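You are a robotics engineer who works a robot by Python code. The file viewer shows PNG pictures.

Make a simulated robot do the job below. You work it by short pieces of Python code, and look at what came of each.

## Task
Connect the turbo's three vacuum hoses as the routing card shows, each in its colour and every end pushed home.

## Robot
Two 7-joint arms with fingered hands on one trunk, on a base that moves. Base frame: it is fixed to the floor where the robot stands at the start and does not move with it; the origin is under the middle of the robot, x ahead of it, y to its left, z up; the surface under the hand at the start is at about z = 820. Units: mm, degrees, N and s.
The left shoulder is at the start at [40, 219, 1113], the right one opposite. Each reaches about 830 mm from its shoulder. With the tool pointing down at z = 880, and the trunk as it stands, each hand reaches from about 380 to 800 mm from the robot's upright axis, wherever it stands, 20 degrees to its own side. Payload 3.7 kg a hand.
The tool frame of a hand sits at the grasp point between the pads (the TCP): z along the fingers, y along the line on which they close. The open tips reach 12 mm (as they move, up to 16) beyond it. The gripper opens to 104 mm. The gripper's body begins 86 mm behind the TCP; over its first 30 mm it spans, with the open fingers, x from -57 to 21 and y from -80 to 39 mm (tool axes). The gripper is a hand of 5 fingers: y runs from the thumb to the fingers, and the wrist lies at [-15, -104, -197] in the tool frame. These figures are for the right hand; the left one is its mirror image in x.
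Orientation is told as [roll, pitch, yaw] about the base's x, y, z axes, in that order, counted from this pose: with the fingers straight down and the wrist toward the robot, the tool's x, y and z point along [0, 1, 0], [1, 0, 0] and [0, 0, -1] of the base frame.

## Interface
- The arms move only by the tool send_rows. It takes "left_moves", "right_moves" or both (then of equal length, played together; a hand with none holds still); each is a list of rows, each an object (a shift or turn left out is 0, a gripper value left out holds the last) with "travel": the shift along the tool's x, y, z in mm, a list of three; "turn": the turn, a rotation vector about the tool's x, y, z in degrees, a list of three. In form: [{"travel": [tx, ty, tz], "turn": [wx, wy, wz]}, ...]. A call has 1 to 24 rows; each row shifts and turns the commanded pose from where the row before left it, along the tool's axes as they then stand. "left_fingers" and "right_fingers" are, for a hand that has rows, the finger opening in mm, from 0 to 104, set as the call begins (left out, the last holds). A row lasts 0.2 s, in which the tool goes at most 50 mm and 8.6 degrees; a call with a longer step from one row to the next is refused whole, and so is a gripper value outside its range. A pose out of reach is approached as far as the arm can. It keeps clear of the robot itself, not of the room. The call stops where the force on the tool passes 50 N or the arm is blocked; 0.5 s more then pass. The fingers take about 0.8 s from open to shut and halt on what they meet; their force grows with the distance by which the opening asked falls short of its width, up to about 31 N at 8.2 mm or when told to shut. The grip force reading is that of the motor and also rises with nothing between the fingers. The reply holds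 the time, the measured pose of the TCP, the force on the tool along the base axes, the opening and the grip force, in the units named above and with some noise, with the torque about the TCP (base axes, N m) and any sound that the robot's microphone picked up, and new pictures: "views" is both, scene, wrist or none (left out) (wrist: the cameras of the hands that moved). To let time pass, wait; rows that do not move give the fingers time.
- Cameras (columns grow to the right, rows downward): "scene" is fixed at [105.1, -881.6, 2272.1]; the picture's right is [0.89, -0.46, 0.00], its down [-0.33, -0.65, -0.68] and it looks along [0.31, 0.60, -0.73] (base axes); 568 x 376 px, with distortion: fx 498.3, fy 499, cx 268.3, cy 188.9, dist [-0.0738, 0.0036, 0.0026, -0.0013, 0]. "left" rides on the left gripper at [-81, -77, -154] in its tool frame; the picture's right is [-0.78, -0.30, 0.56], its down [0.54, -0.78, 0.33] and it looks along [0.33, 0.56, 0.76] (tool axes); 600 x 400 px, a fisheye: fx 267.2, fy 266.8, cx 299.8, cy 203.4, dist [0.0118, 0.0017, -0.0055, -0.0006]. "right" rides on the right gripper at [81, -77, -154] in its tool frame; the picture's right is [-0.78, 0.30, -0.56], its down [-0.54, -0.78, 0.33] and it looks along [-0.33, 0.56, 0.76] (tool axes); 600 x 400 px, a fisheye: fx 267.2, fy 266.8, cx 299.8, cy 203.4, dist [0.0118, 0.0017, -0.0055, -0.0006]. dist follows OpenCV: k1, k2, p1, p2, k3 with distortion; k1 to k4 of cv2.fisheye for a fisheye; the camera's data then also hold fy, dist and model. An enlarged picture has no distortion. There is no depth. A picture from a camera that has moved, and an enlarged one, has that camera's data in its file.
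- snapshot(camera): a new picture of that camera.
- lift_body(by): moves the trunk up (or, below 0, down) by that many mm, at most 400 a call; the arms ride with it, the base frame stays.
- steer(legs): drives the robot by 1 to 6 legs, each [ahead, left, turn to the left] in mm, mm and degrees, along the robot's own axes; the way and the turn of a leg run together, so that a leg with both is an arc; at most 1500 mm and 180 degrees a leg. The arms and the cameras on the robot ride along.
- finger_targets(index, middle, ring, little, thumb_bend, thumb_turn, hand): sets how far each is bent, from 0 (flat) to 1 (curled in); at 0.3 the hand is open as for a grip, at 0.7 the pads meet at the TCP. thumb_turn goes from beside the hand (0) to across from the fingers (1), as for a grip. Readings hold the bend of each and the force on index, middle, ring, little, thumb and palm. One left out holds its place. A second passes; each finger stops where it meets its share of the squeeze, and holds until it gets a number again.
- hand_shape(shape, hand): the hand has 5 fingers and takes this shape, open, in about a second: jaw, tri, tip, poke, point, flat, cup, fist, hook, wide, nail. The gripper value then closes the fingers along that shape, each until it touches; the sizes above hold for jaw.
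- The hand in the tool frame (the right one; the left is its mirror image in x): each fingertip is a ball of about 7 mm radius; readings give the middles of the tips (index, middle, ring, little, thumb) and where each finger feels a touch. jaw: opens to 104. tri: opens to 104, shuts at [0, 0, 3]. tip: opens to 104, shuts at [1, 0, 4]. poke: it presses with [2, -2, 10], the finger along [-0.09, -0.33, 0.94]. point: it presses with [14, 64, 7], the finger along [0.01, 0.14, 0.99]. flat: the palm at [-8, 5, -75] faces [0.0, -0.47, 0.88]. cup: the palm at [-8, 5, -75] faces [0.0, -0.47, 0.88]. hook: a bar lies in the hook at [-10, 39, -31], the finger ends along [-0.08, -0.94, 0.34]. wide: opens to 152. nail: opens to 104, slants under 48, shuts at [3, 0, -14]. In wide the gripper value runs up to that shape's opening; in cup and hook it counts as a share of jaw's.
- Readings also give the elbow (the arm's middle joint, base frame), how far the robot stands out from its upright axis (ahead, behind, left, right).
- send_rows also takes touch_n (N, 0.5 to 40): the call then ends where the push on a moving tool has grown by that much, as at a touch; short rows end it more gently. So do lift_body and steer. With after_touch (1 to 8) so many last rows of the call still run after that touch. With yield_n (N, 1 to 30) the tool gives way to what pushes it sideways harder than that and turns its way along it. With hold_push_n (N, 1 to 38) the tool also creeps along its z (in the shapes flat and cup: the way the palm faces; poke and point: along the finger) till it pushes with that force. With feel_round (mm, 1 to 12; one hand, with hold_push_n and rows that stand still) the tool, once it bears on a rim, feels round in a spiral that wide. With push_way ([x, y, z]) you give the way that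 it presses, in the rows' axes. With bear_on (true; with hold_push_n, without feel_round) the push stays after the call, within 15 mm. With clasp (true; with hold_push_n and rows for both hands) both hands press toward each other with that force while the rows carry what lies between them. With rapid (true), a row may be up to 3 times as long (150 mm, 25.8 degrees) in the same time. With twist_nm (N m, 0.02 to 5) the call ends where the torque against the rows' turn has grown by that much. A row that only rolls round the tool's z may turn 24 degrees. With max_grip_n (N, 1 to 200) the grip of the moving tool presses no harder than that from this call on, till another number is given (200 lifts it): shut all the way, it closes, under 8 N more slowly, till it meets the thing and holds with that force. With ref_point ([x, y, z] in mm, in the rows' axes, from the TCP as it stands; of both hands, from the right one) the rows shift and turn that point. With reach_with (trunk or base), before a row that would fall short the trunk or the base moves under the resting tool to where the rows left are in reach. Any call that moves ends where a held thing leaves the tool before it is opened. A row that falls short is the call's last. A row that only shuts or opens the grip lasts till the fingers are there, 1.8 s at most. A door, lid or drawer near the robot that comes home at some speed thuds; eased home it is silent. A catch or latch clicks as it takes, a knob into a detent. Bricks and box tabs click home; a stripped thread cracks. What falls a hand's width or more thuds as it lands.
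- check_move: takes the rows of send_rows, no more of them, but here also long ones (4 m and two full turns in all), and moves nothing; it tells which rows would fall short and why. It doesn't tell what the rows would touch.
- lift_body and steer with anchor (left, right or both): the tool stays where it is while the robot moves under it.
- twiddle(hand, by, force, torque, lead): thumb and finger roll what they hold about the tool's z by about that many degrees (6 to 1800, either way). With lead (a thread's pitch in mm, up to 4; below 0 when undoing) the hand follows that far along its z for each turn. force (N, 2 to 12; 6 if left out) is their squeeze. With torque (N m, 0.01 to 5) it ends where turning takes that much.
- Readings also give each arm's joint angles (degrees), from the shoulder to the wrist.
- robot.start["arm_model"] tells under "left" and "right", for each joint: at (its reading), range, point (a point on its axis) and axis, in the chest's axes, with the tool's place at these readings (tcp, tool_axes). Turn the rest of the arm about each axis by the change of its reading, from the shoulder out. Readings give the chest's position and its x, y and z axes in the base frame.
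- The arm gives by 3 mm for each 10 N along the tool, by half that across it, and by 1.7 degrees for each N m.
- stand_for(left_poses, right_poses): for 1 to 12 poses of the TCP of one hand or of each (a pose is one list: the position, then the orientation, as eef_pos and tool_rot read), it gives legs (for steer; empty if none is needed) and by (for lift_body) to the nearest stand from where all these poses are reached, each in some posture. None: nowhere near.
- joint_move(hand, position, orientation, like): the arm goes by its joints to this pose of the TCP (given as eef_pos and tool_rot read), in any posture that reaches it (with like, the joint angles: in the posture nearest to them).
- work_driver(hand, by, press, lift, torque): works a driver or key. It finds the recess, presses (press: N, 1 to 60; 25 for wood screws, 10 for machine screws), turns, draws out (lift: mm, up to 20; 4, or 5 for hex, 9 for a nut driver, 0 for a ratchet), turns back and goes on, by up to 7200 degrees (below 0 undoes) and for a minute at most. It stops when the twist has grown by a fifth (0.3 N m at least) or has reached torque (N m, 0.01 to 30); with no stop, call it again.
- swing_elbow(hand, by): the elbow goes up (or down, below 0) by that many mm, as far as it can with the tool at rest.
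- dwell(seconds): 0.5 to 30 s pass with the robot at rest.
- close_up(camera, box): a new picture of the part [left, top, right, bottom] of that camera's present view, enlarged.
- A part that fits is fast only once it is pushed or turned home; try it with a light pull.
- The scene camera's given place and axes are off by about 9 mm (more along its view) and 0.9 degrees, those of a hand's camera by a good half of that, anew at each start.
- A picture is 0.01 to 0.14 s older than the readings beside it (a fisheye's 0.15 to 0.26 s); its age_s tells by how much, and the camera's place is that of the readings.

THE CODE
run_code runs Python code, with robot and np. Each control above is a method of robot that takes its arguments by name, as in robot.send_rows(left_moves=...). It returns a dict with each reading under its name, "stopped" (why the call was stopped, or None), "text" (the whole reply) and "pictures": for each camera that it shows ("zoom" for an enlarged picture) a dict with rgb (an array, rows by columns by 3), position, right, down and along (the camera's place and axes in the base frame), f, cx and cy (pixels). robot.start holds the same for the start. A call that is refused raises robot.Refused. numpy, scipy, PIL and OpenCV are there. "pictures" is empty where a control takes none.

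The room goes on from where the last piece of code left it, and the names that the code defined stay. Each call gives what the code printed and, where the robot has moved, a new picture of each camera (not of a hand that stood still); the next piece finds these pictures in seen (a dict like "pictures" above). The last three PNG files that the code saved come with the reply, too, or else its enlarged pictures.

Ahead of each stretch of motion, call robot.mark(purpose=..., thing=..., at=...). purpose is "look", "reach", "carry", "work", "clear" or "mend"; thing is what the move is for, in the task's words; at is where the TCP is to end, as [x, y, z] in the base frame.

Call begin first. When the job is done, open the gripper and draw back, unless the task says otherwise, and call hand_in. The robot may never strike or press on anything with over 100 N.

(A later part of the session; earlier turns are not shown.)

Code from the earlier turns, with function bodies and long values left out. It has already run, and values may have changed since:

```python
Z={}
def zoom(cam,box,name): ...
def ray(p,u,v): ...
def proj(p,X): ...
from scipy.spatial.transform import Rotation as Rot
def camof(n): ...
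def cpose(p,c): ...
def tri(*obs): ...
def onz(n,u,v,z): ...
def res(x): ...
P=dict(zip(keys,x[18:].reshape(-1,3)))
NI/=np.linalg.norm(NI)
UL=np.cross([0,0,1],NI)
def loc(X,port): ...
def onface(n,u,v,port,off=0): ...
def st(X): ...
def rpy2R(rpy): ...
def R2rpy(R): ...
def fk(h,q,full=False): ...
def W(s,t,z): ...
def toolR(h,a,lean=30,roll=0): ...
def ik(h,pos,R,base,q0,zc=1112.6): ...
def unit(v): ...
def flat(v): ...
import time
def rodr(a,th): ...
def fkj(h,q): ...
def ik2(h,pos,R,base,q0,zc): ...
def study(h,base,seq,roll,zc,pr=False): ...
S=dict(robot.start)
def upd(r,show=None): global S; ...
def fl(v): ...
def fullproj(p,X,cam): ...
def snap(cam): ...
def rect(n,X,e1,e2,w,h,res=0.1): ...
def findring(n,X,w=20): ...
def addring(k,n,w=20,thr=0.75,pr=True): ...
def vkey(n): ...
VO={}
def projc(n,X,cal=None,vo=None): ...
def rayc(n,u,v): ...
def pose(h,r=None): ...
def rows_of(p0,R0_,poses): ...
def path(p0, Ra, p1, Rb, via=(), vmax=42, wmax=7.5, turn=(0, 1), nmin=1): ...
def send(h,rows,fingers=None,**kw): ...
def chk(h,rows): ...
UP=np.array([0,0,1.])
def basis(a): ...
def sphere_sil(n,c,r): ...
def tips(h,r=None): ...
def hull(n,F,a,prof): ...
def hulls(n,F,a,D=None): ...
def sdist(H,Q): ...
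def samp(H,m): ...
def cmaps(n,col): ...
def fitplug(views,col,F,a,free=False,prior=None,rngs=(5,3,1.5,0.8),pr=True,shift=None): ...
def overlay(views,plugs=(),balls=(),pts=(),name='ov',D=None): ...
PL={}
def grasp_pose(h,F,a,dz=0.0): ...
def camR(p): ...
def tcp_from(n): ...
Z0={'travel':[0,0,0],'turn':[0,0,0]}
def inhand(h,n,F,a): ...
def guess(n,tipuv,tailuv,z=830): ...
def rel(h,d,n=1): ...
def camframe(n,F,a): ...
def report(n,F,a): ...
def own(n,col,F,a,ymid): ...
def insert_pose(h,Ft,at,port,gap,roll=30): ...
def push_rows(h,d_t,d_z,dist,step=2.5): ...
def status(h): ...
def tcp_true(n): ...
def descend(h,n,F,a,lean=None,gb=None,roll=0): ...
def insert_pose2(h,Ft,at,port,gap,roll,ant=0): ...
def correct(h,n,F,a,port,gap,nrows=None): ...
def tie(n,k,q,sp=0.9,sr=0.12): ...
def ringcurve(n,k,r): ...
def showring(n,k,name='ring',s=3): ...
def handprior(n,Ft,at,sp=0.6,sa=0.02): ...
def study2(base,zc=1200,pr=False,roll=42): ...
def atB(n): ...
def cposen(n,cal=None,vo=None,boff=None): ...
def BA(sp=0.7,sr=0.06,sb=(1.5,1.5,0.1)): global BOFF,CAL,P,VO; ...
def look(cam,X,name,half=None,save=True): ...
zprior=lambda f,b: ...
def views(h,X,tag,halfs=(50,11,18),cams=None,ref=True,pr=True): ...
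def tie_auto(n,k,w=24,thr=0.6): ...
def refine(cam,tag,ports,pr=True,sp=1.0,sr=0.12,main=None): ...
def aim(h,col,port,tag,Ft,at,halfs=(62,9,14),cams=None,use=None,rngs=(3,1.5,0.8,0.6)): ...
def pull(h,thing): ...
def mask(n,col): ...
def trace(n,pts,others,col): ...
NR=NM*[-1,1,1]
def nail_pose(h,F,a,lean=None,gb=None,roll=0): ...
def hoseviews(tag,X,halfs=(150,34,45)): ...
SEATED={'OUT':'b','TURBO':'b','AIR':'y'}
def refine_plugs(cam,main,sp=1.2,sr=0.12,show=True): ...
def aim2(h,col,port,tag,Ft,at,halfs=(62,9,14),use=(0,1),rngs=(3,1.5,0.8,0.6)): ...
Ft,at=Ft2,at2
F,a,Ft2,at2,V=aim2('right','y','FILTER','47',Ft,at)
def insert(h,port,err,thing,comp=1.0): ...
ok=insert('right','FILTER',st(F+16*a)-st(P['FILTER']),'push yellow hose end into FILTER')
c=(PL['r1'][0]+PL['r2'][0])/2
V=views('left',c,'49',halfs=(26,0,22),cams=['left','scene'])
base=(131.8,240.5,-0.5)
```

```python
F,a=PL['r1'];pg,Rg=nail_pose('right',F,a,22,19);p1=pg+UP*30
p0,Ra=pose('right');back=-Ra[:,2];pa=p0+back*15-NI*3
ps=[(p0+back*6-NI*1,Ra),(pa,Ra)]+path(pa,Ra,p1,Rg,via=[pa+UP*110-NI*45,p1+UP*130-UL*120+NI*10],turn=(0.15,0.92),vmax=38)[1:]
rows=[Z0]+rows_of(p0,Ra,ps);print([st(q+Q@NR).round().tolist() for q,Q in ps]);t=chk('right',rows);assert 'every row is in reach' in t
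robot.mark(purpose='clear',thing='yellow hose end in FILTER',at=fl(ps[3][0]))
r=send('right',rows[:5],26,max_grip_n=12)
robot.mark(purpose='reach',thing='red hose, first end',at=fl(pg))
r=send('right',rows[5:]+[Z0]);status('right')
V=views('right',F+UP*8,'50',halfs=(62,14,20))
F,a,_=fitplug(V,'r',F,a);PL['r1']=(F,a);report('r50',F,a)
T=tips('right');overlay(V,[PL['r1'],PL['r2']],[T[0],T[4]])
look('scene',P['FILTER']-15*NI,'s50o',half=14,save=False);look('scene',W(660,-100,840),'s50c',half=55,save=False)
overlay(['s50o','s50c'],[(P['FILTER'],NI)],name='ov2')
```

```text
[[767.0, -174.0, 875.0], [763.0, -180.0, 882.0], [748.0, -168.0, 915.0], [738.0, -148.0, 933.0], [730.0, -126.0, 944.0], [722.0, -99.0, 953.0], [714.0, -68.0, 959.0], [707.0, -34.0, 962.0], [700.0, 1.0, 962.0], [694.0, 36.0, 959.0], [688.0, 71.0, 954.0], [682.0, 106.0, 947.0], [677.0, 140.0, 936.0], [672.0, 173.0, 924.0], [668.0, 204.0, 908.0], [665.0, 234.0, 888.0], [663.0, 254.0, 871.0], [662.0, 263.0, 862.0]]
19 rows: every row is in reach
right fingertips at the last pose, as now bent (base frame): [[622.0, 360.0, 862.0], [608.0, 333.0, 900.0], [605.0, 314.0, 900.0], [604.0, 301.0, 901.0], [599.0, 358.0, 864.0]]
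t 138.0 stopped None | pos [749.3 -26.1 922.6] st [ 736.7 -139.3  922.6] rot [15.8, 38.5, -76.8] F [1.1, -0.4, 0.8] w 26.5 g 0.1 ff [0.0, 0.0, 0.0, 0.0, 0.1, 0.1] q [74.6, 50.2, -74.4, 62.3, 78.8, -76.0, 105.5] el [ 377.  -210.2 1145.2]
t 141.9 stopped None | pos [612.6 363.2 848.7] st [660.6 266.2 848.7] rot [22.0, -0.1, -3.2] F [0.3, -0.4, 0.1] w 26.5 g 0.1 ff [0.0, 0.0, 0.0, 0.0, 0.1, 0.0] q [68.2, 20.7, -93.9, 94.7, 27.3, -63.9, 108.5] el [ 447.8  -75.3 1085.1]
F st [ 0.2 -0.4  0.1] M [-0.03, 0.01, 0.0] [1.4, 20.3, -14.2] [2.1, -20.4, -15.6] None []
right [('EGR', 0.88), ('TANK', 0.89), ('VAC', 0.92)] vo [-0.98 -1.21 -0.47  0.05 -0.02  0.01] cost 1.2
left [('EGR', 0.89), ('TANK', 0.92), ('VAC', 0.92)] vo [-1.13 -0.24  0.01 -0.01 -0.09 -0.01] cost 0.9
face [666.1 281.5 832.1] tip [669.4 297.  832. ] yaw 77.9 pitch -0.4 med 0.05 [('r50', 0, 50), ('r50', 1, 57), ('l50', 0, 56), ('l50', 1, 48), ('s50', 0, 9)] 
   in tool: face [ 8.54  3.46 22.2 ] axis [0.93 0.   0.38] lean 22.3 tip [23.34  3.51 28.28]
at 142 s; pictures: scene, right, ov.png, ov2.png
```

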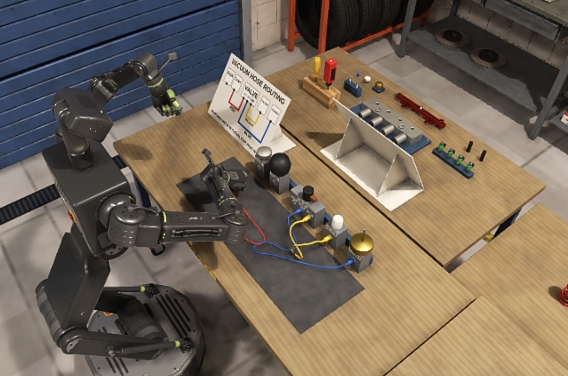

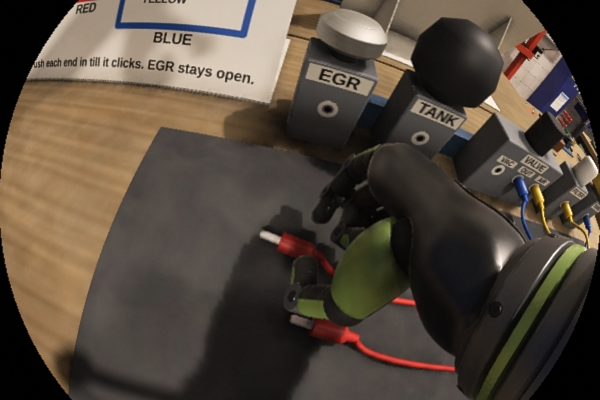

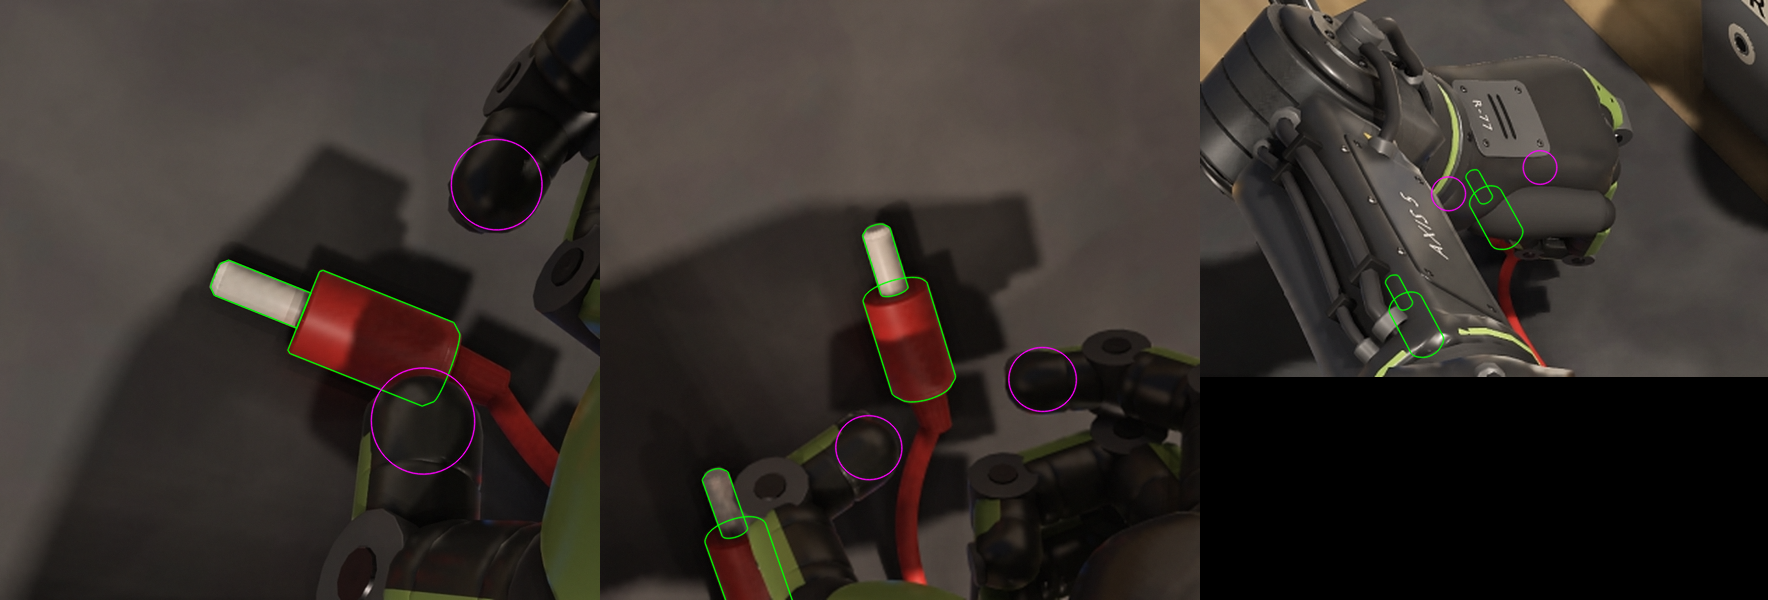

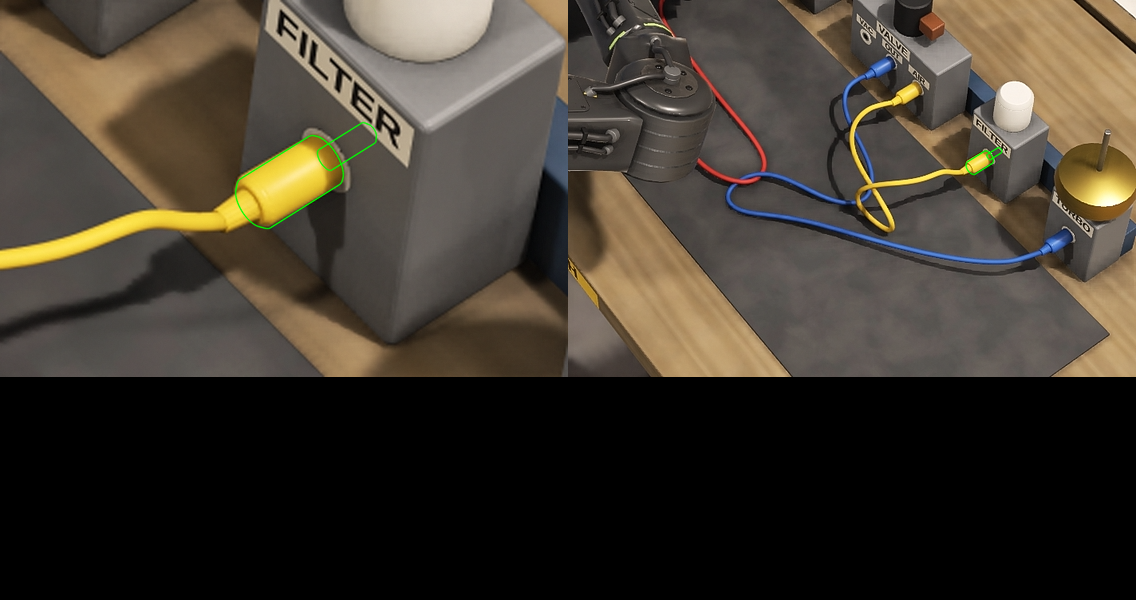

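```python
side=np.cross(UP,flat(a))
r=descend('right','r50',F-side*2.5,a,22,18.5)
V=views('right',F-8*a,'51',halfs=(55,12,18),cams=['right','left'],pr=False)
F,a,_=fitplug(V,'r',F,a);g,b=report('r51',F,a)
c=g-b*(g[0]-2.7)/b[0];print('axis at pinch',c,'GB',(g[0]-2.7)/b[0])
if abs(c[2]+13.5)<2.2 and 15<(g[0]-2.7)/b[0]<21.5 and abs(b[1])<0.15:
    r=send('right',[Z0],0,max_grip_n=8);status('right')
    V=views('right',F-8*a,'52',halfs=(55,12,18),cams=['right','left'],pr=False)
    F,a,_=fitplug(V,'r',F+side*(c[1]+0.8),a);Ft,at=report('r52',F,a)
T=tips('right');overlay(V,[(F,a)],[T[0],T[4]])
```

```text
true - read [-1.2  0.2  0.8]
t 143.8 stopped None | pos [618.  362.5 817.4] st [665.8 264.7 817.4] rot [22.0, -0.1, -3.2] F [0.3, -0.3, 0.6] w 26.5 g 0.2 ff [0.0, 0.1, 0.0, 0.0, 0.9, 0.0] q [65.0, 19.5, -94.4, 89.7, 24.4, -60.1, 108.3] el [ 442.   -68.1 1066.8]
F st [ 0.3 -0.3  0.6] M [0.0, 0.07, 0.02] [1.4, 20.3, -14.2] [2.1, -20.4, -15.6] [None, None, None, None, [-2.4, -23.5, -7.2]] []
[array([684.8, 256.5, 831.1]), array([645. , 265.1, 832.6])]
face [666.  281.5 832.3] tip [669.3 297.  832.5] yaw 78.3 pitch 0.6 med 0.04 [('r51', 0, 54), ('r51', 1, 56), ('l51', 0, 54), ('l51', 1, 46)] 
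   in tool: face [20.06 -2.18 -5.36] axis [ 0.93 -0.    0.36] lean 21.3 tip [34.97 -2.25  0.44]
axis at pinch [  2.7   -2.11 -12.11] GB 18.630755176964325
t 145.3 stopped None | pos [618.1 362.2 817. ] st [665.8 264.4 817. ] rot [22.0, -0.1, -3.2] F [-0.1, 0.0, -0.4] w 11.5 g 3.8 ff [2.3, 0.0, 0.1, 0.1, 2.5, 0.1] q [65.0, 19.5, -94.4, 89.7, 24.3, -60.1, 108.3] el [ 442.   -68.1 1066.8]
F st [-0.1  0.  -0.4] M [-0.01, -0.02, -0.01] [2.6, 11.0, -14.0] [2.0, -15.2, -15.8] [[2.3, 5.6, -13.4], None, None, None, [2.3, -9.4, -14.6]] []
face [667.4 280.7 831.6] tip [670.8 296.2 831.5] yaw 77.9 pitch -0.5 med 0.06 [('r52', 0, 48), ('r52', 1, 57), ('l52', 0, 35), ('l52', 1, 44)] 
   in tool: face [20.55 -1.18 -6.48] axis [0.92 0.   0.38] lean 22.4 tip [35.34 -1.14 -0.39]
at 145 s; pictures: scene, right, ov.png
```

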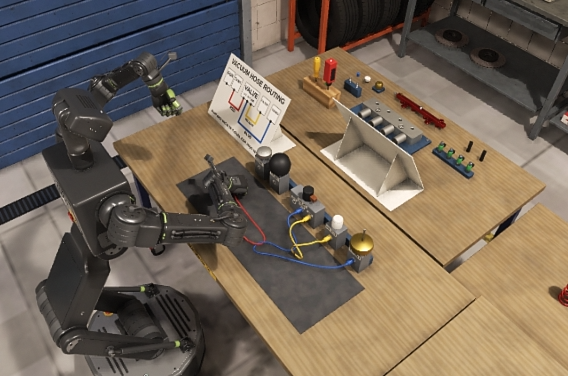

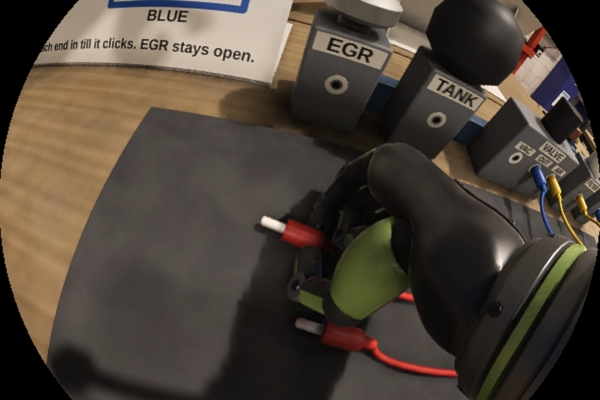

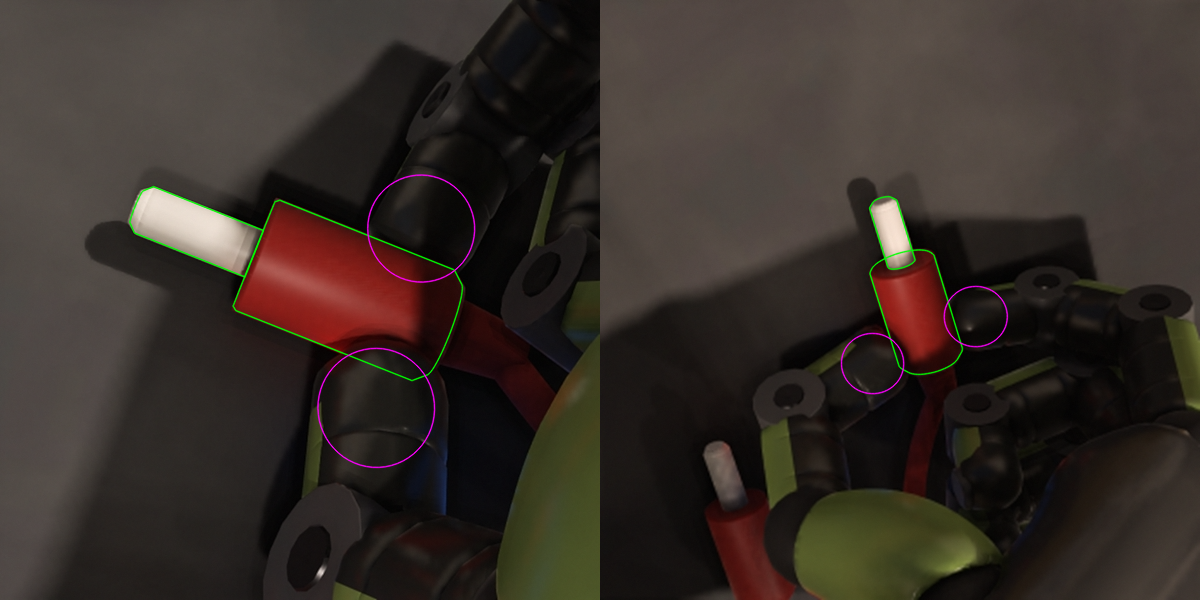

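```python
p1,R1,Fte,ate=insert_pose2('right',Ft,at,'VAC',15,5,-3)
p0,Ra=tcp_true('r52');ps=path(p0,Ra,p1,R1,via=[p0+UP*75,p1-NI*50+UP*30+UL*25],turn=(0.12,0.8),vmax=24)
rows=rows_of(p0,Ra,ps);print([st(q+Q@NR).round().tolist() for q,Q in ps]);t=chk('right',rows)
assert 'every row is in reach' in t
robot.mark(purpose='carry',thing='red hose end to VALVE VAC',at=fl(p1))
r=send('right',rows+[Z0,Z0],max_grip_n=14);status('right')
PORTS=['EGR','TANK','VAC']
F,a,Ft2,at2,V=aim2('right','r','VAC','53',Ft,at,halfs=(62,10,16),use=(0,2),rngs=(6,4,2,1,0.6))
```

```text
[[664.0, 261.0, 840.0], [665.0, 253.0, 856.0], [666.0, 244.0, 866.0], [668.0, 231.0, 874.0], [670.0, 216.0, 880.0], [672.0, 199.0, 885.0], [675.0, 181.0, 889.0], [679.0, 162.0, 891.0], [683.0, 142.0, 893.0], [688.0, 122.0, 893.0], [694.0, 104.0, 892.0], [700.0, 86.0, 890.0], [706.0, 70.0, 887.0], [717.0, 51.0, 882.0], [728.0, 39.0, 876.0], [734.0, 35.0, 872.0]]
16 rows: every row is in reach
right fingertips at the last pose, as now bent (base frame): [[722.0, 134.0, 869.0], [696.0, 143.0, 902.0], [677.0, 145.0, 902.0], [665.0, 145.0, 904.0], [718.0, 160.0, 872.0]]
t 149.0 stopped None | pos [723.5 146.1 856.7] st [737.3  34.8 856.7] rot [22.0, 4.9, -84.2] F [0.2, 0.5, 0.3] w 9.1 g 5.4 ff [6.2, 0.0, 0.1, 0.1, 6.2, 0.0] q [65.1, 21.4, -77.3, 71.8, 31.8, -99.7, 147.8] el [ 442.7  -77.  1073.8]
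F st [0.3 0.5 0.3] M [0.05, 0.02, -0.03] [3.5, 10.9, -12.3] [3.1, -14.6, -14.4] [[4.1, 6.2, -14.2], None, None, None, [3.0, -9.1, -15.1]] []
right [('VAC', 0.88)] vo [ 1.02 -0.5   0.2   0.02  0.03  0.  ] cost 0.6
left [('EGR', 0.87), ('TANK', 0.92), ('VAC', 0.93)] vo [-1.29 -0.34 -0.14 -0.   -0.08 -0.  ] cost 1.1
by hand pose: tip - port [-15.3  -3.6  -0.3]
face [754.1  32.3 872.8] tip [769.8  30.5 873.8] yaw -6.4 pitch 3.8 med 0.07 [('r53', 0, 50), ('r53', 1, 48), ('s53', 0, 8), ('s53', 1, 52)] 
tip - port [-14.6  -5.4   2.1]
   in tool: face [21.85 -0.42 -7.34] axis [0.95 0.05 0.31] lean 17.8 tip [37.06  0.43 -2.46]
at 149 s; pictures: scene, right, ov.png
```

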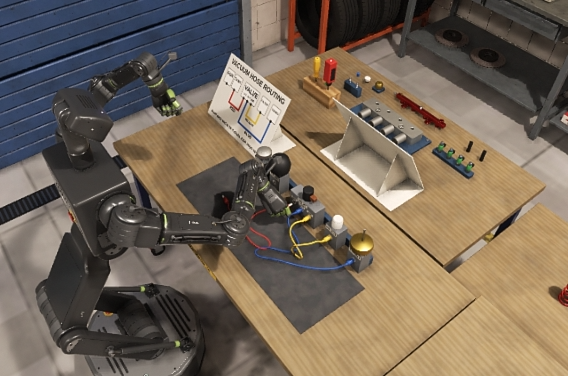

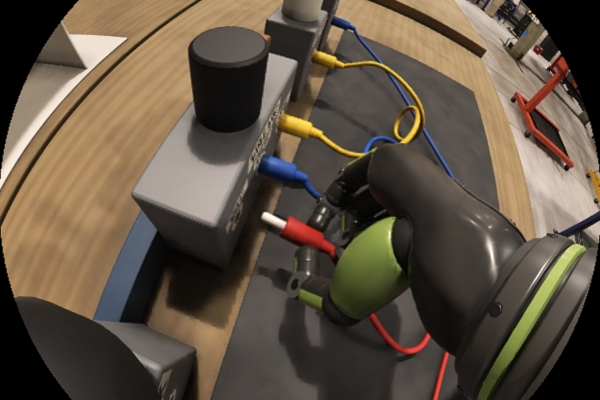

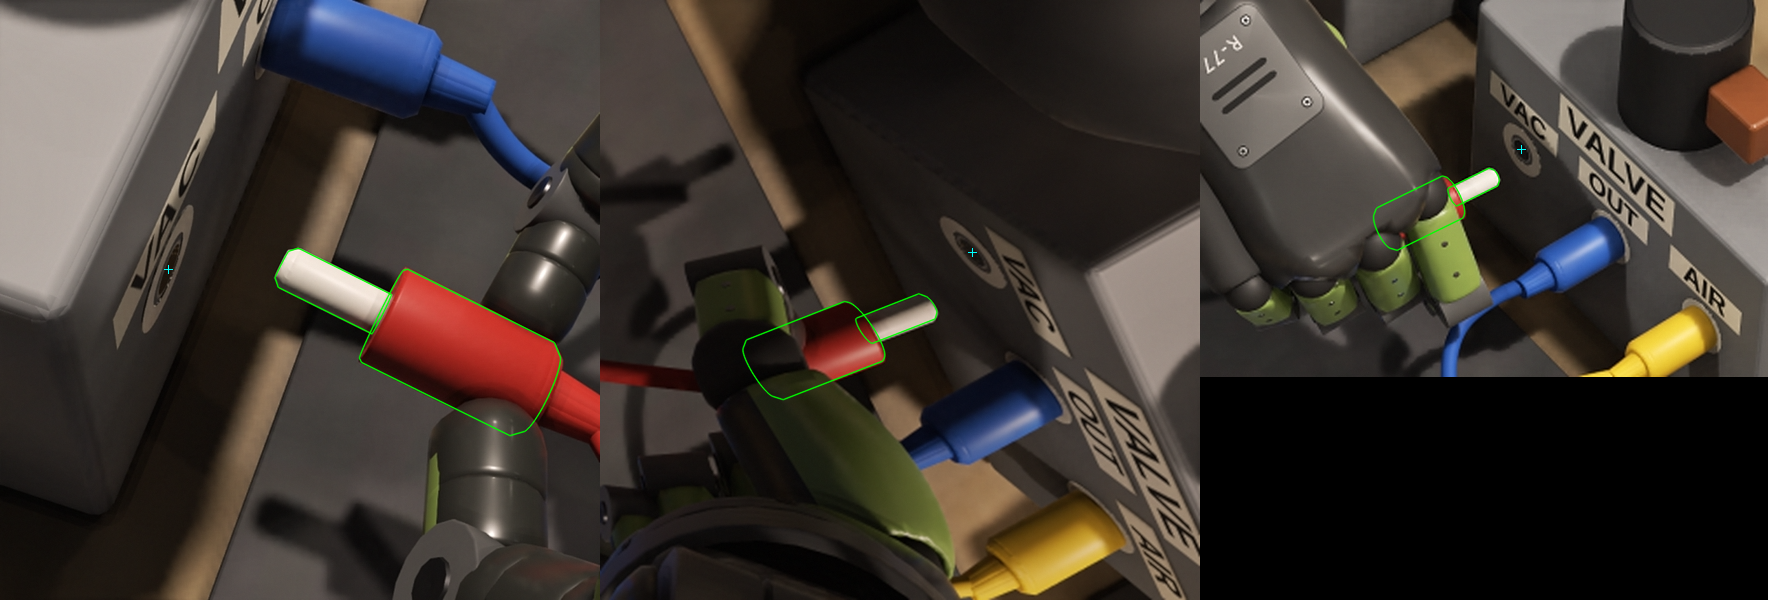

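```python
Ft,at=Ft2,at2
r=send('right',correct('right','r53',F,a,'VAC',5.5)+[Z0]);status('right')
F,a,Ft2,at2,V=aim2('right','r','VAC','54',Ft,at,use=(0,1,2))
```

```text
t 153.8 stopped None | pos [731.  149.2 855.8] st [745.2  36.7 855.8] rot [18.2, 5.1, -78.4] F [0.9, 0.3, 0.1] w 9.1 g 6.6 ff [6.6, 0.0, 0.1, 0.0, 6.7, 0.0] q [66.3, 21.1, -77.3, 69.2, 33.8, -96.7, 139.4] el [ 449.9  -77.  1079. ]
F st [0.9 0.2 0.1] M [0.01, -0.01, -0.02] [2.2, 10.8, -14.1] [2.5, -14.0, -15.2] [[4.1, 6.1, -14.3], None, None, None, [2.3, -8.7, -14.6]] []
right no rings
left [('EGR', 0.88), ('TANK', 0.9), ('VAC', 0.9)] vo [-0.8  -0.08  0.22 -0.01 -0.09 -0.02] cost 0.6
r54 vo [-0.16  1.98  2.79  0.57  0.23 -0.  ] [('OUT', 38), ('TURBO', 36), ('AIR', 32), ('FILTER', 32)] med 0.10299801861574548
by hand pose: tip - port [-5.6 -1.4 -3.4]
face [763.   36.  873.3] tip [778.7  36.2 875.5] yaw 0.7 pitch 8.1 med 0.05 [('r54', 0, 46), ('r54', 1, 49), ('l54', 0, 23), ('l54', 1, 30), ('s54', 1, 5)] 
tip - port [-5.8  0.3  3.8]
   in tool: face [ 23.43  -2.18 -11.95] axis [0.98 0.02 0.17] lean 10.0 tip [39.18 -1.8  -9.18]
at 154 s; pictures: scene, right, ov.png
```

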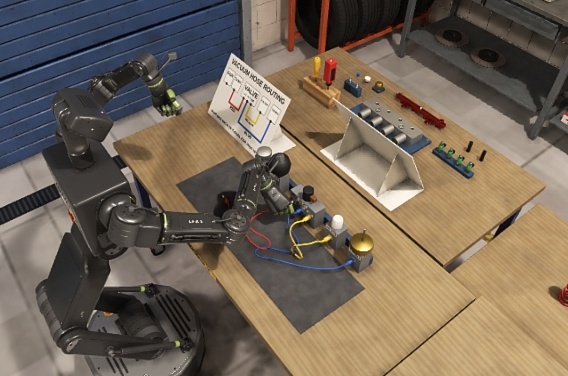

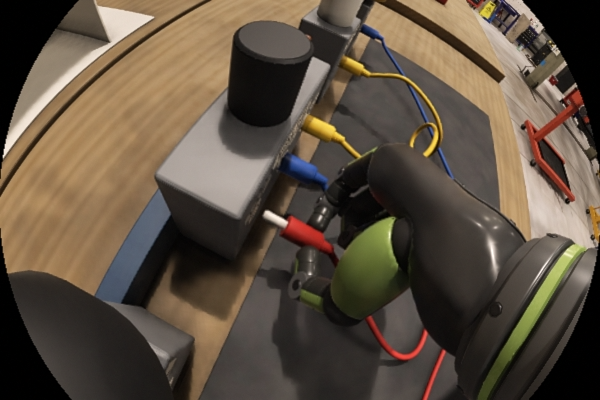

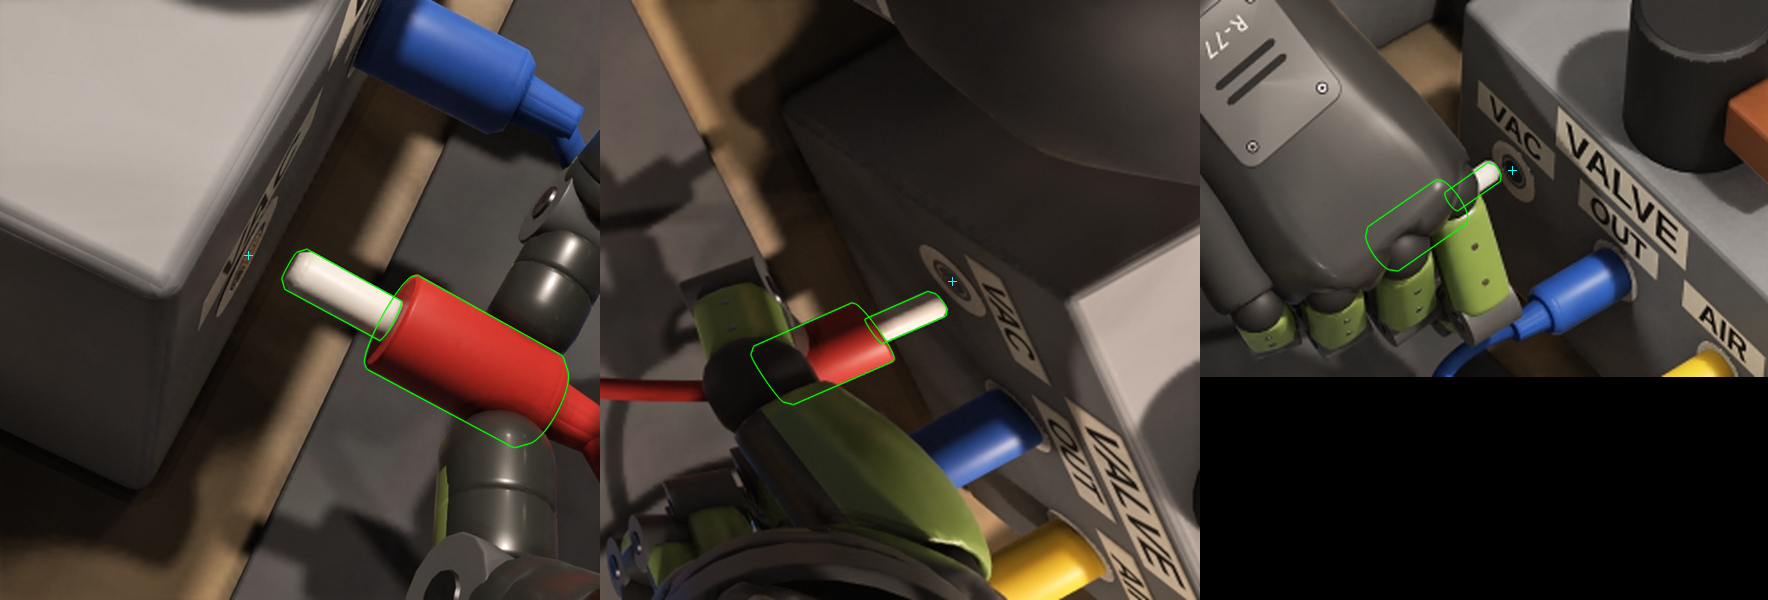

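```python
r=send('right',[Z0],max_grip_n=26);status('right')
Ft,at=Ft2,at2
def aim3(h,col,port,tag,Ft,at,halfs=(62,9,14),use=(0,1),rngs=(4,2,1,0.6),sp=0.8,sr=0.06):
    p,R=pose(h);V=views(h,p+R@(Ft+12*at),tag,halfs=halfs)
    if vkey(V[0]) not in VO: refine_plugs(h,V[0],sp=sp,sr=sr,show=False)
    p,R=tcp_true(V[0]);F,a=p+R@Ft,R@at;print('by hand pose: tip - port',st(F+16*a)-st(P[port]))
    F,a,_=fitplug([V[i] for i in use],col,F,a,rngs=rngs);print('tip - port',st(F+16*a)-st(P[port]));Ft,at=report(V[0],F,a)
    overlay(V,[(F,a)],pts=[P[port]]);return F,a,Ft,at,V
F,a,Ft2,at2,V=aim3('right','r','VAC','55',Ft,at,use=(0,1,2))
```

```text
t 158.4 stopped None | pos [731.3 149.  855.5] st [745.4  36.5 855.5] rot [18.2, 5.0, -78.5] F [-0.1, 0.6, 0.7] w 8.5 g 11.8 ff [10.8, 0.1, 0.1, 0.0, 10.9, 0.0] q [66.3, 21.1, -77.3, 69.1, 33.8, -96.7, 139.4] el [ 449.9  -77.  1079. ]
F st [-0.   0.6  0.7] M [0.02, 0.01, 0.01] [5.1, 10.0, -12.9] [2.7, -14.2, -14.6] [[5.2, 5.3, -13.7], None, None, None, [2.4, -8.4, -14.3]] []
right no rings
left [('EGR', 0.88), ('TANK', 0.9), ('VAC', 0.83)] vo [-1.14 -0.25  0.02 -0.01 -0.08 -0.02] cost 0.9
r55 vo [-0.02  1.99  2.88  0.59  0.16  0.  ] [('OUT', 39), ('TURBO', 38), ('AIR', 32), ('FILTER', 34)] med 0.1067712201703043
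by hand pose: tip - port [-5.4 -0.1  3.5]
face [763.8  35.9 875. ] tip [779.3  36.1 878.6] yaw 1.0 pitch 13.2 med 0.06 [('r55', 0, 46), ('r55', 1, 48), ('l55', 0, 24), ('l55', 1, 30), ('s55', 1, 5)] 
tip - port [-5.2  0.2  6.9]
   in tool: face [ 24.53  -2.54 -13.68] axis [1.   0.01 0.09] lean 5.0 tip [ 40.47  -2.34 -12.28]
at 159 s; pictures: scene, ov.png
```

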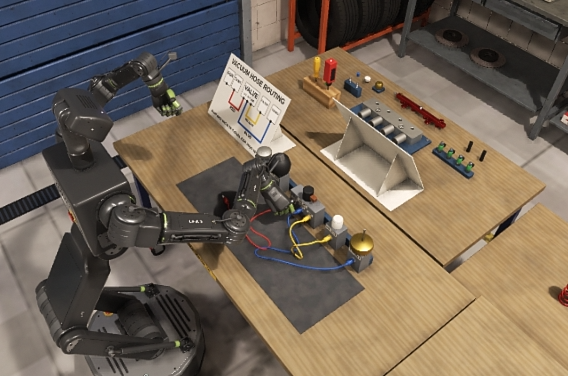

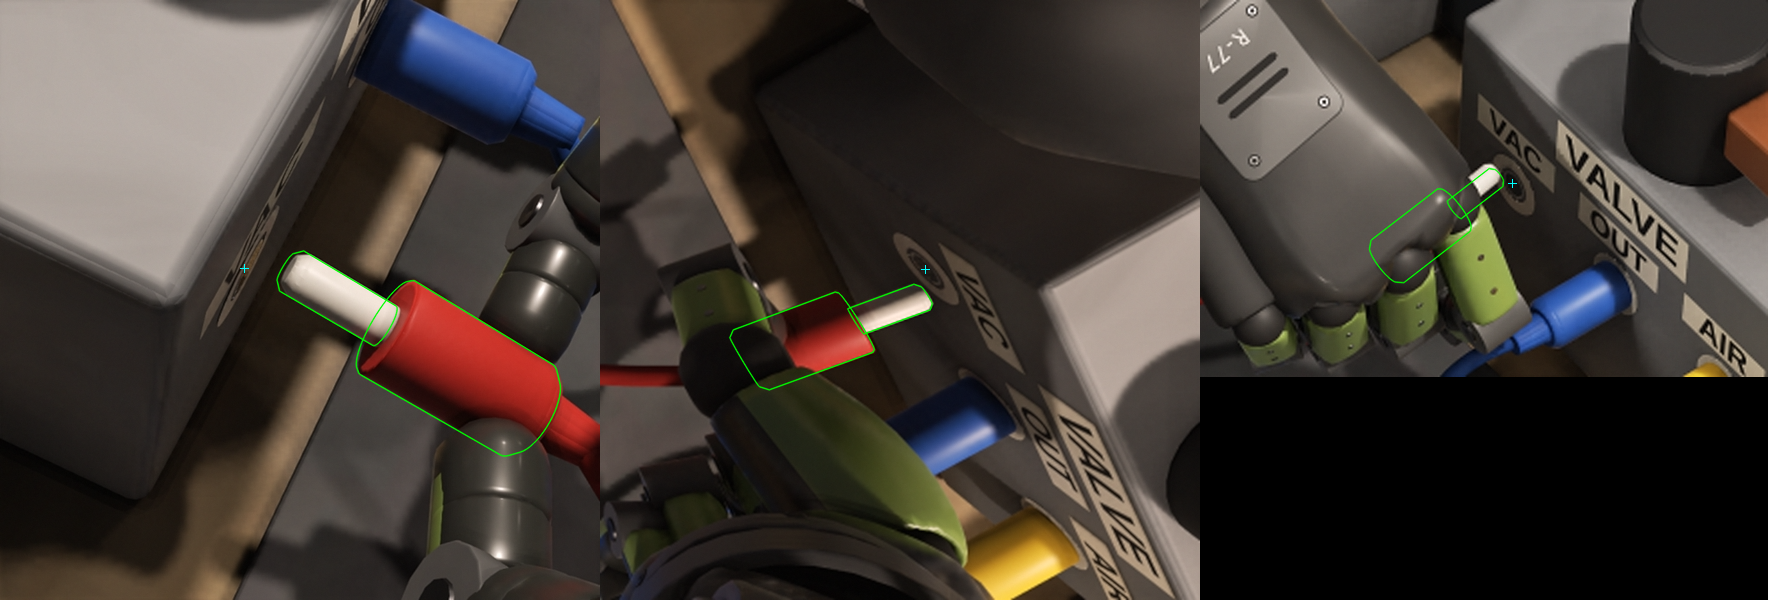

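```python
def quick(h,col,port,tag,F,a,ref_l,ref_r,halfs=(55,9)):
    # fast measurement: both cameras are at rest, so they keep the poses of the reference views
    V=[]
    for cam,hf,rf in zip([h,'left'],halfs,[ref_r,ref_l]):
        n=cam[0]+tag;look(cam,F+6*a,n,half=hf,save=False)
        for f in ('position','right','down','along'): Z[n][f]=Z[rf][f]
        V.append(n)
    F,a,_=fitplug(V,col,F,a,rngs=(2.5,1,0.6));print('tip - port',st(F+16*a)-st(P[port]));return F,a,V
t0=time.time();Fa,aa,V=quick('right','r','VAC','56',F,a,'l55','r55');print(time.time()-t0)
r=upd(robot.dwell(seconds=1.0),'right')
Fb,ab,V=quick('right','r','VAC','57',Fa,aa,'l55','r55');report('r57',Fb,ab)
overlay(V,[(Fb,ab)],pts=[P['VAC']])
```

```text
face [764.4  35.5 875.7] tip [779.7  35.4 879.9] yaw -0.5 pitch 15.1 med 0.06 [('r56', 0, 48), ('r56', 1, 42), ('l56', 0, 25), ('l56', 1, 30)] 
tip - port [-4.7 -0.5  8.2]
14.40308666229248
t 164.2 stopped None | pos [731.4 149.  855.5] st [745.5  36.5 855.5] rot [18.2, 5.0, -78.5] F [-0.1, -0.3, -0.2] w 7.7 g 11.5 ff [10.8, 0.0, 0.1, 0.0, 10.8, 0.1] q [66.3, 21.1, -77.3, 69.1, 33.8, -96.7, 139.4] el [ 449.9  -77.  1079. ]
face [764.5  35.5 875.9] tip [779.8  35.4 880.2] yaw -0.5 pitch 15.8 med 0.06 [('r57', 0, 49), ('r57', 1, 44), ('l57', 0, 25), ('l57', 1, 31)] 
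tip - port [-4.7 -0.5  8.6]
   in tool: face [ 25.44  -2.25 -14.41] axis [1.   0.03 0.04] lean 2.3 tip [ 41.42  -1.74 -13.76]
at 164 s; pictures: scene, ov.png
```

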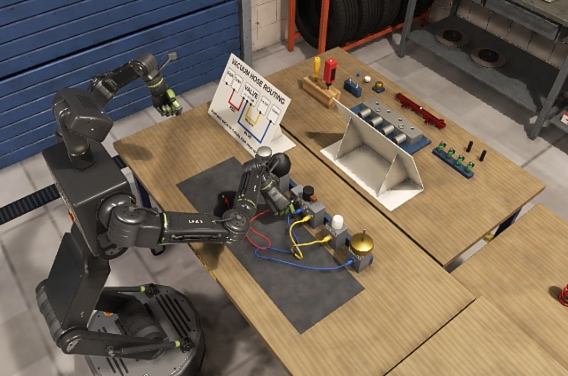

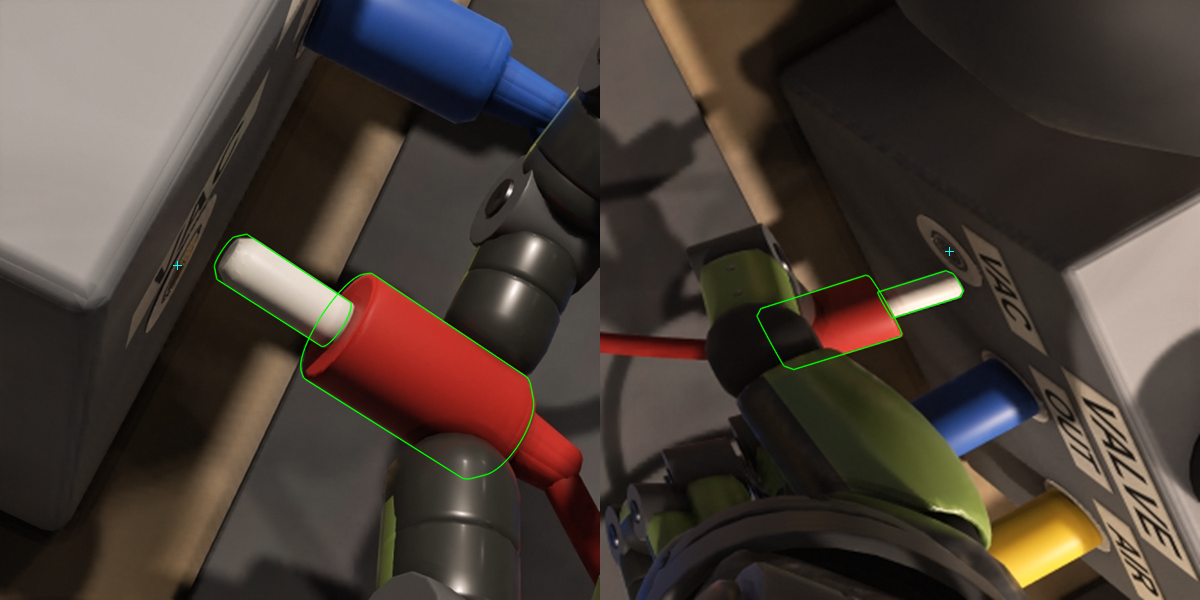

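```python
def correct2(h,n,F,a,port,gap,pitch=0,dz=0,nrows=None):
    tg=unit(NI+UP*np.tan(np.radians(pitch)))
    p,R=tcp_true(n);tip=F+16*a;c=np.cross(a,tg);Q=Rot.from_rotvec(unit(c)*np.arcsin(np.linalg.norm(c))).as_matrix()
    p1=P[port]-NI*gap+UP*dz+Q@(p-tip)
    k=nrows or max(2,int(np.ceil(max(np.linalg.norm(p1-p)/5,np.degrees(np.linalg.norm(c))/3))))
    return rows_of(p,R,path(p,R,p1,Q@R,vmax=1e3,wmax=1e3,nmin=k))
Z['l57']['position']=Z['l57']['position']+0.11
q,sc,ab_=findring('l57',P['VAC'],16);print(q,sc,ab_);tie('l57','VAC',q,sp=1.2,sr=0.1)
Fb,ab,_=fitplug(['r57','l57'],'r',Fb,ab,rngs=(2,1,0.6));print('tip - port',st(Fb+16*ab)-st(P['VAC']));Ft,at=report('r57',Fb,ab)
rows=correct2('right','r57',Fb,ab,'VAC',3.0,pitch=7,dz=-0.8)
r=send('right',rows+[Z0]);status('right')
p,R=pose('right');X=p+R@(Ft+10*at)
V=views('right',X,'58',halfs=(58,9,12),ref=False);refine('left','58',['TANK','VAC']);refine_plugs('right','r58',sp=0.8,sr=0.05,show=False)
p,R=tcp_true('r58');F,a,_=fitplug(V,'r',p+R@Ft,R@at,rngs=(4,2,1,0.6));print('tip - port',st(F+16*a)-st(P['VAC']));Ft2,at2=report('r58',F,a)
overlay(V,[(F,a)],pts=[P['VAC']])
```

```text
[348.3  250.39] 0.8139939904212952 (np.float64(-2.9), np.float64(-4.53), np.float64(9.37))
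vo [-0.8   0.02  0.56  0.01 -0.08  0.01]
face [764.5  35.7 876.2] tip [779.7  35.6 880.5] yaw -0.3 pitch 16.0 med 0.06 [('r57', 0, 48), ('r57', 1, 45), ('l57', 0, 25), ('l57', 1, 31)] 
tip - port [-4.8 -0.3  8.9]
   in tool: face [ 25.48  -2.39 -14.65] axis [1.   0.03 0.04] lean 2.1 tip [ 41.46  -1.92 -14.07]
t 165.4 stopped None | pos [729.1 149.3 852.7] st [743.3  37.1 852.7] rot [9.3, 5.4, -78.5] F [0.5, -0.3, -1.0] w 7.2 g 11.8 ff [11.6, 0.0, 0.1, 0.0, 11.4, 0.0] q [68.2, 17.0, -76.3, 59.6, 38.6, -98.5, 130.2] el [ 456.6  -54.  1085.4]
F st [ 0.4 -0.4 -1. ] M [-0.02, -0.02, -0.06] [5.1, 10.0, -12.9] [3.8, -14.2, -15.2] [[4.6, 5.8, -13.2], None, None, None, [4.1, -9.3, -15.0]] []
left [('TANK', 0.9), ('VAC', 0.7)] vo [-0.84 -0.21  0.18  0.   -0.09 -0.01] cost 0.8
r58 vo [0.37 0.91 2.56 0.39 0.03 0.01] [('OUT', 38), ('TURBO', 39), ('AIR', 33), ('FILTER', 37)] med 0.09947571423164482
face [765.1  35.8 868.3] tip [780.9  35.5 869.8] yaw -1.2 pitch 5.2 med 0.05 [('r58', 0, 42), ('r58', 1, 35), ('l58', 0, 19), ('l58', 1, 24)] 
tip - port [-3.6 -0.4 -1.9]
   in tool: face [ 25.1   -1.42 -13.35] axis [1.   0.06 0.07] lean 3.9 tip [ 41.03  -0.44 -12.27]
at 166 s; pictures: scene, right, ov.png
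```

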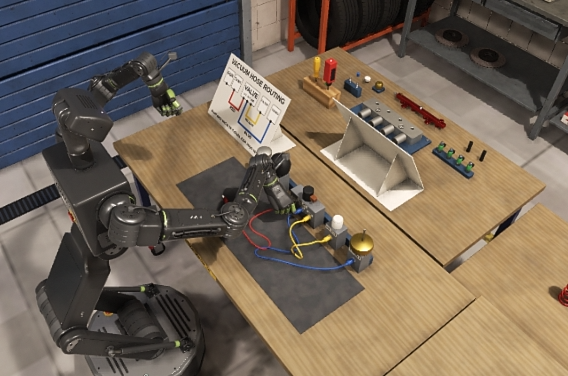

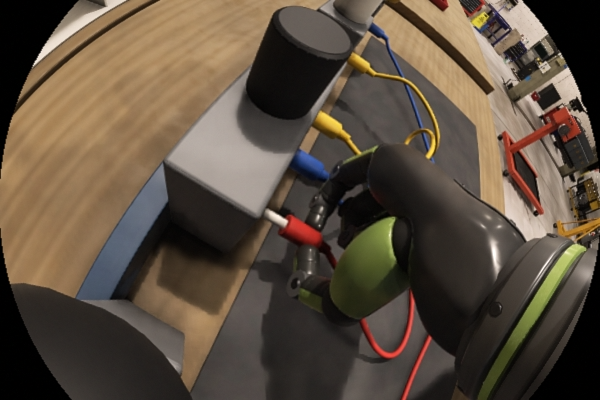

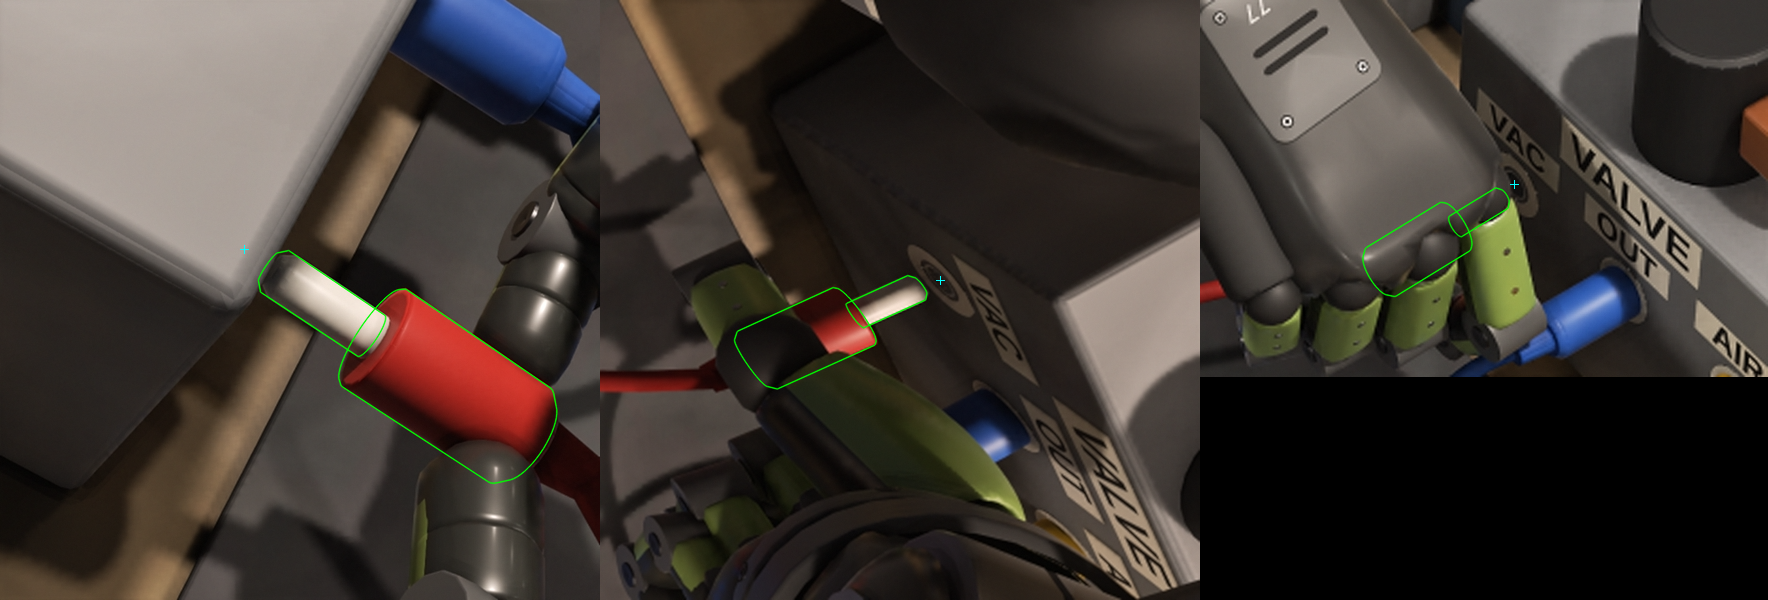

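```python
import inspect
status('right')
```

```text
F st [ 0.4 -0.4 -1. ] M [-0.02, -0.02, -0.06] [5.1, 10.0, -12.9] [3.8, -14.2, -15.2] [[4.6, 5.8, -13.2], None, None, None, [4.1, -9.3, -15.0]] []
at 166 s; pictures: none, as the robot has not moved
```

```python
F,a,Ft2,at2,V=aim3('right','r','VAC','59',Ft2,at2)
print(st(pose('right')[0]), S['right_tool_rot'] if 'right_tool_rot' in S else None)
print(S['text'])
```

```text
right no rings
left [('EGR', 0.88), ('TANK', 0.91)] vo [-0.8  -0.15  0.19  0.01 -0.11 -0.01] cost 0.7
r59 vo [0.26 0.94 2.73 0.36 0.05 0.01] [('OUT', 34), ('TURBO', 39), ('AIR', 33), ('FILTER', 40)] med 0.09284613162554223
by hand pose: tip - port [-3.6 -0.6 -2. ]
face [763.9  37.9 871.3] tip [777.9  40.8 878. ] yaw 11.5 pitch 25.2 med 0.06 [('r59', 0, 45), ('r59', 1, 28), ('l59', 0, 7), ('l59', 1, 15)] 
tip - port [-6.5  4.9  6.4]
   in tool: face [ 24.52  -4.02 -16.34] axis [ 0.95 -0.17 -0.26] lean -15.0 tip [ 39.73  -6.78 -20.49]
[743.3  37.1 852.7] [9.3, 5.4, -78.5]
time_s: 165.4
left_eef_pos: [485.4, 489.4, 1150.2]
left_tool_rot: [-19.7, 50.1, 88.7]
left_force: [-0.5, -0.5, 0.0]
left_moment: [-0.05, -0.03, -0.02]
left_width: 27.2
left_grasp_force: 0.1
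left_shape: nail
left_bend: [0.71, 0.93, 0.95, 0.96, 0.5, 1.0]
left_finger forces: [0.0, 0.1, 0.1, 0.0, 0.0, 0.0]
left_fingertips: [[-2.2, 21.1, -13.9], [8.3, -2.6, -47.9], [25.3, -7.4, -55.1], [37.4, -7.3, -61.7], [-1.9, -22.3, -14.2]]
left_joint angles: [78.6, 52.4, -43.1, 118.2, 95.2, -108.3, 157.7]
left_elbow: [264.4, 750.9, 1170.5]
right_eef_pos: [729.1, 149.3, 852.7]
right_tool_rot: [9.3, 5.4, -78.5]
right_force: [0.5, -0.3, -1.0]
right_moment: [-0.02, -0.02, -0.06]
right_width: 7.2
right_grasp_force: 11.8
right_shape: nail
right_bend: [0.74, 1.0, 1.0, 1.0, 0.5, 1.0]
right_finger forces: [11.6, 0.0, 0.1, 0.0, 11.4, 0.0]
right_fingertips: [[5.1, 10.0, -12.9], [-8.5, -1.3, -58.0], [-25.0, -5.5, -65.2], [-37.2, -6.0, -69.4], [3.8, -14.2, -15.2]]
right_touch: [[4.6, 5.8, -13.2], -, -, -, [4.1, -9.3, -15.0]]
right_joint angles: [68.2, 17.0, -76.3, 59.6, 38.6, -98.5, 130.2]
right_elbow: [459.5, 15.8, 1085.4]
right joints allow a turn about the tool's z of: [30.0, -110.0]
trunk travel left (down, up): [-434.0, 37.0]
robot x, y, heading: [93.8, 257.7, 8.2]
stands out: [629.0, 319.0, 541.0, 367.0]
chest position: [95.3, 259.9, 1195.9]
chest axes: [[0.9897, 0.1428, -0.0029], [-0.1428, 0.9897, -0.001], [0.0027, 0.0014, 1.0]]
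at 168 s; pictures: ov.png
```

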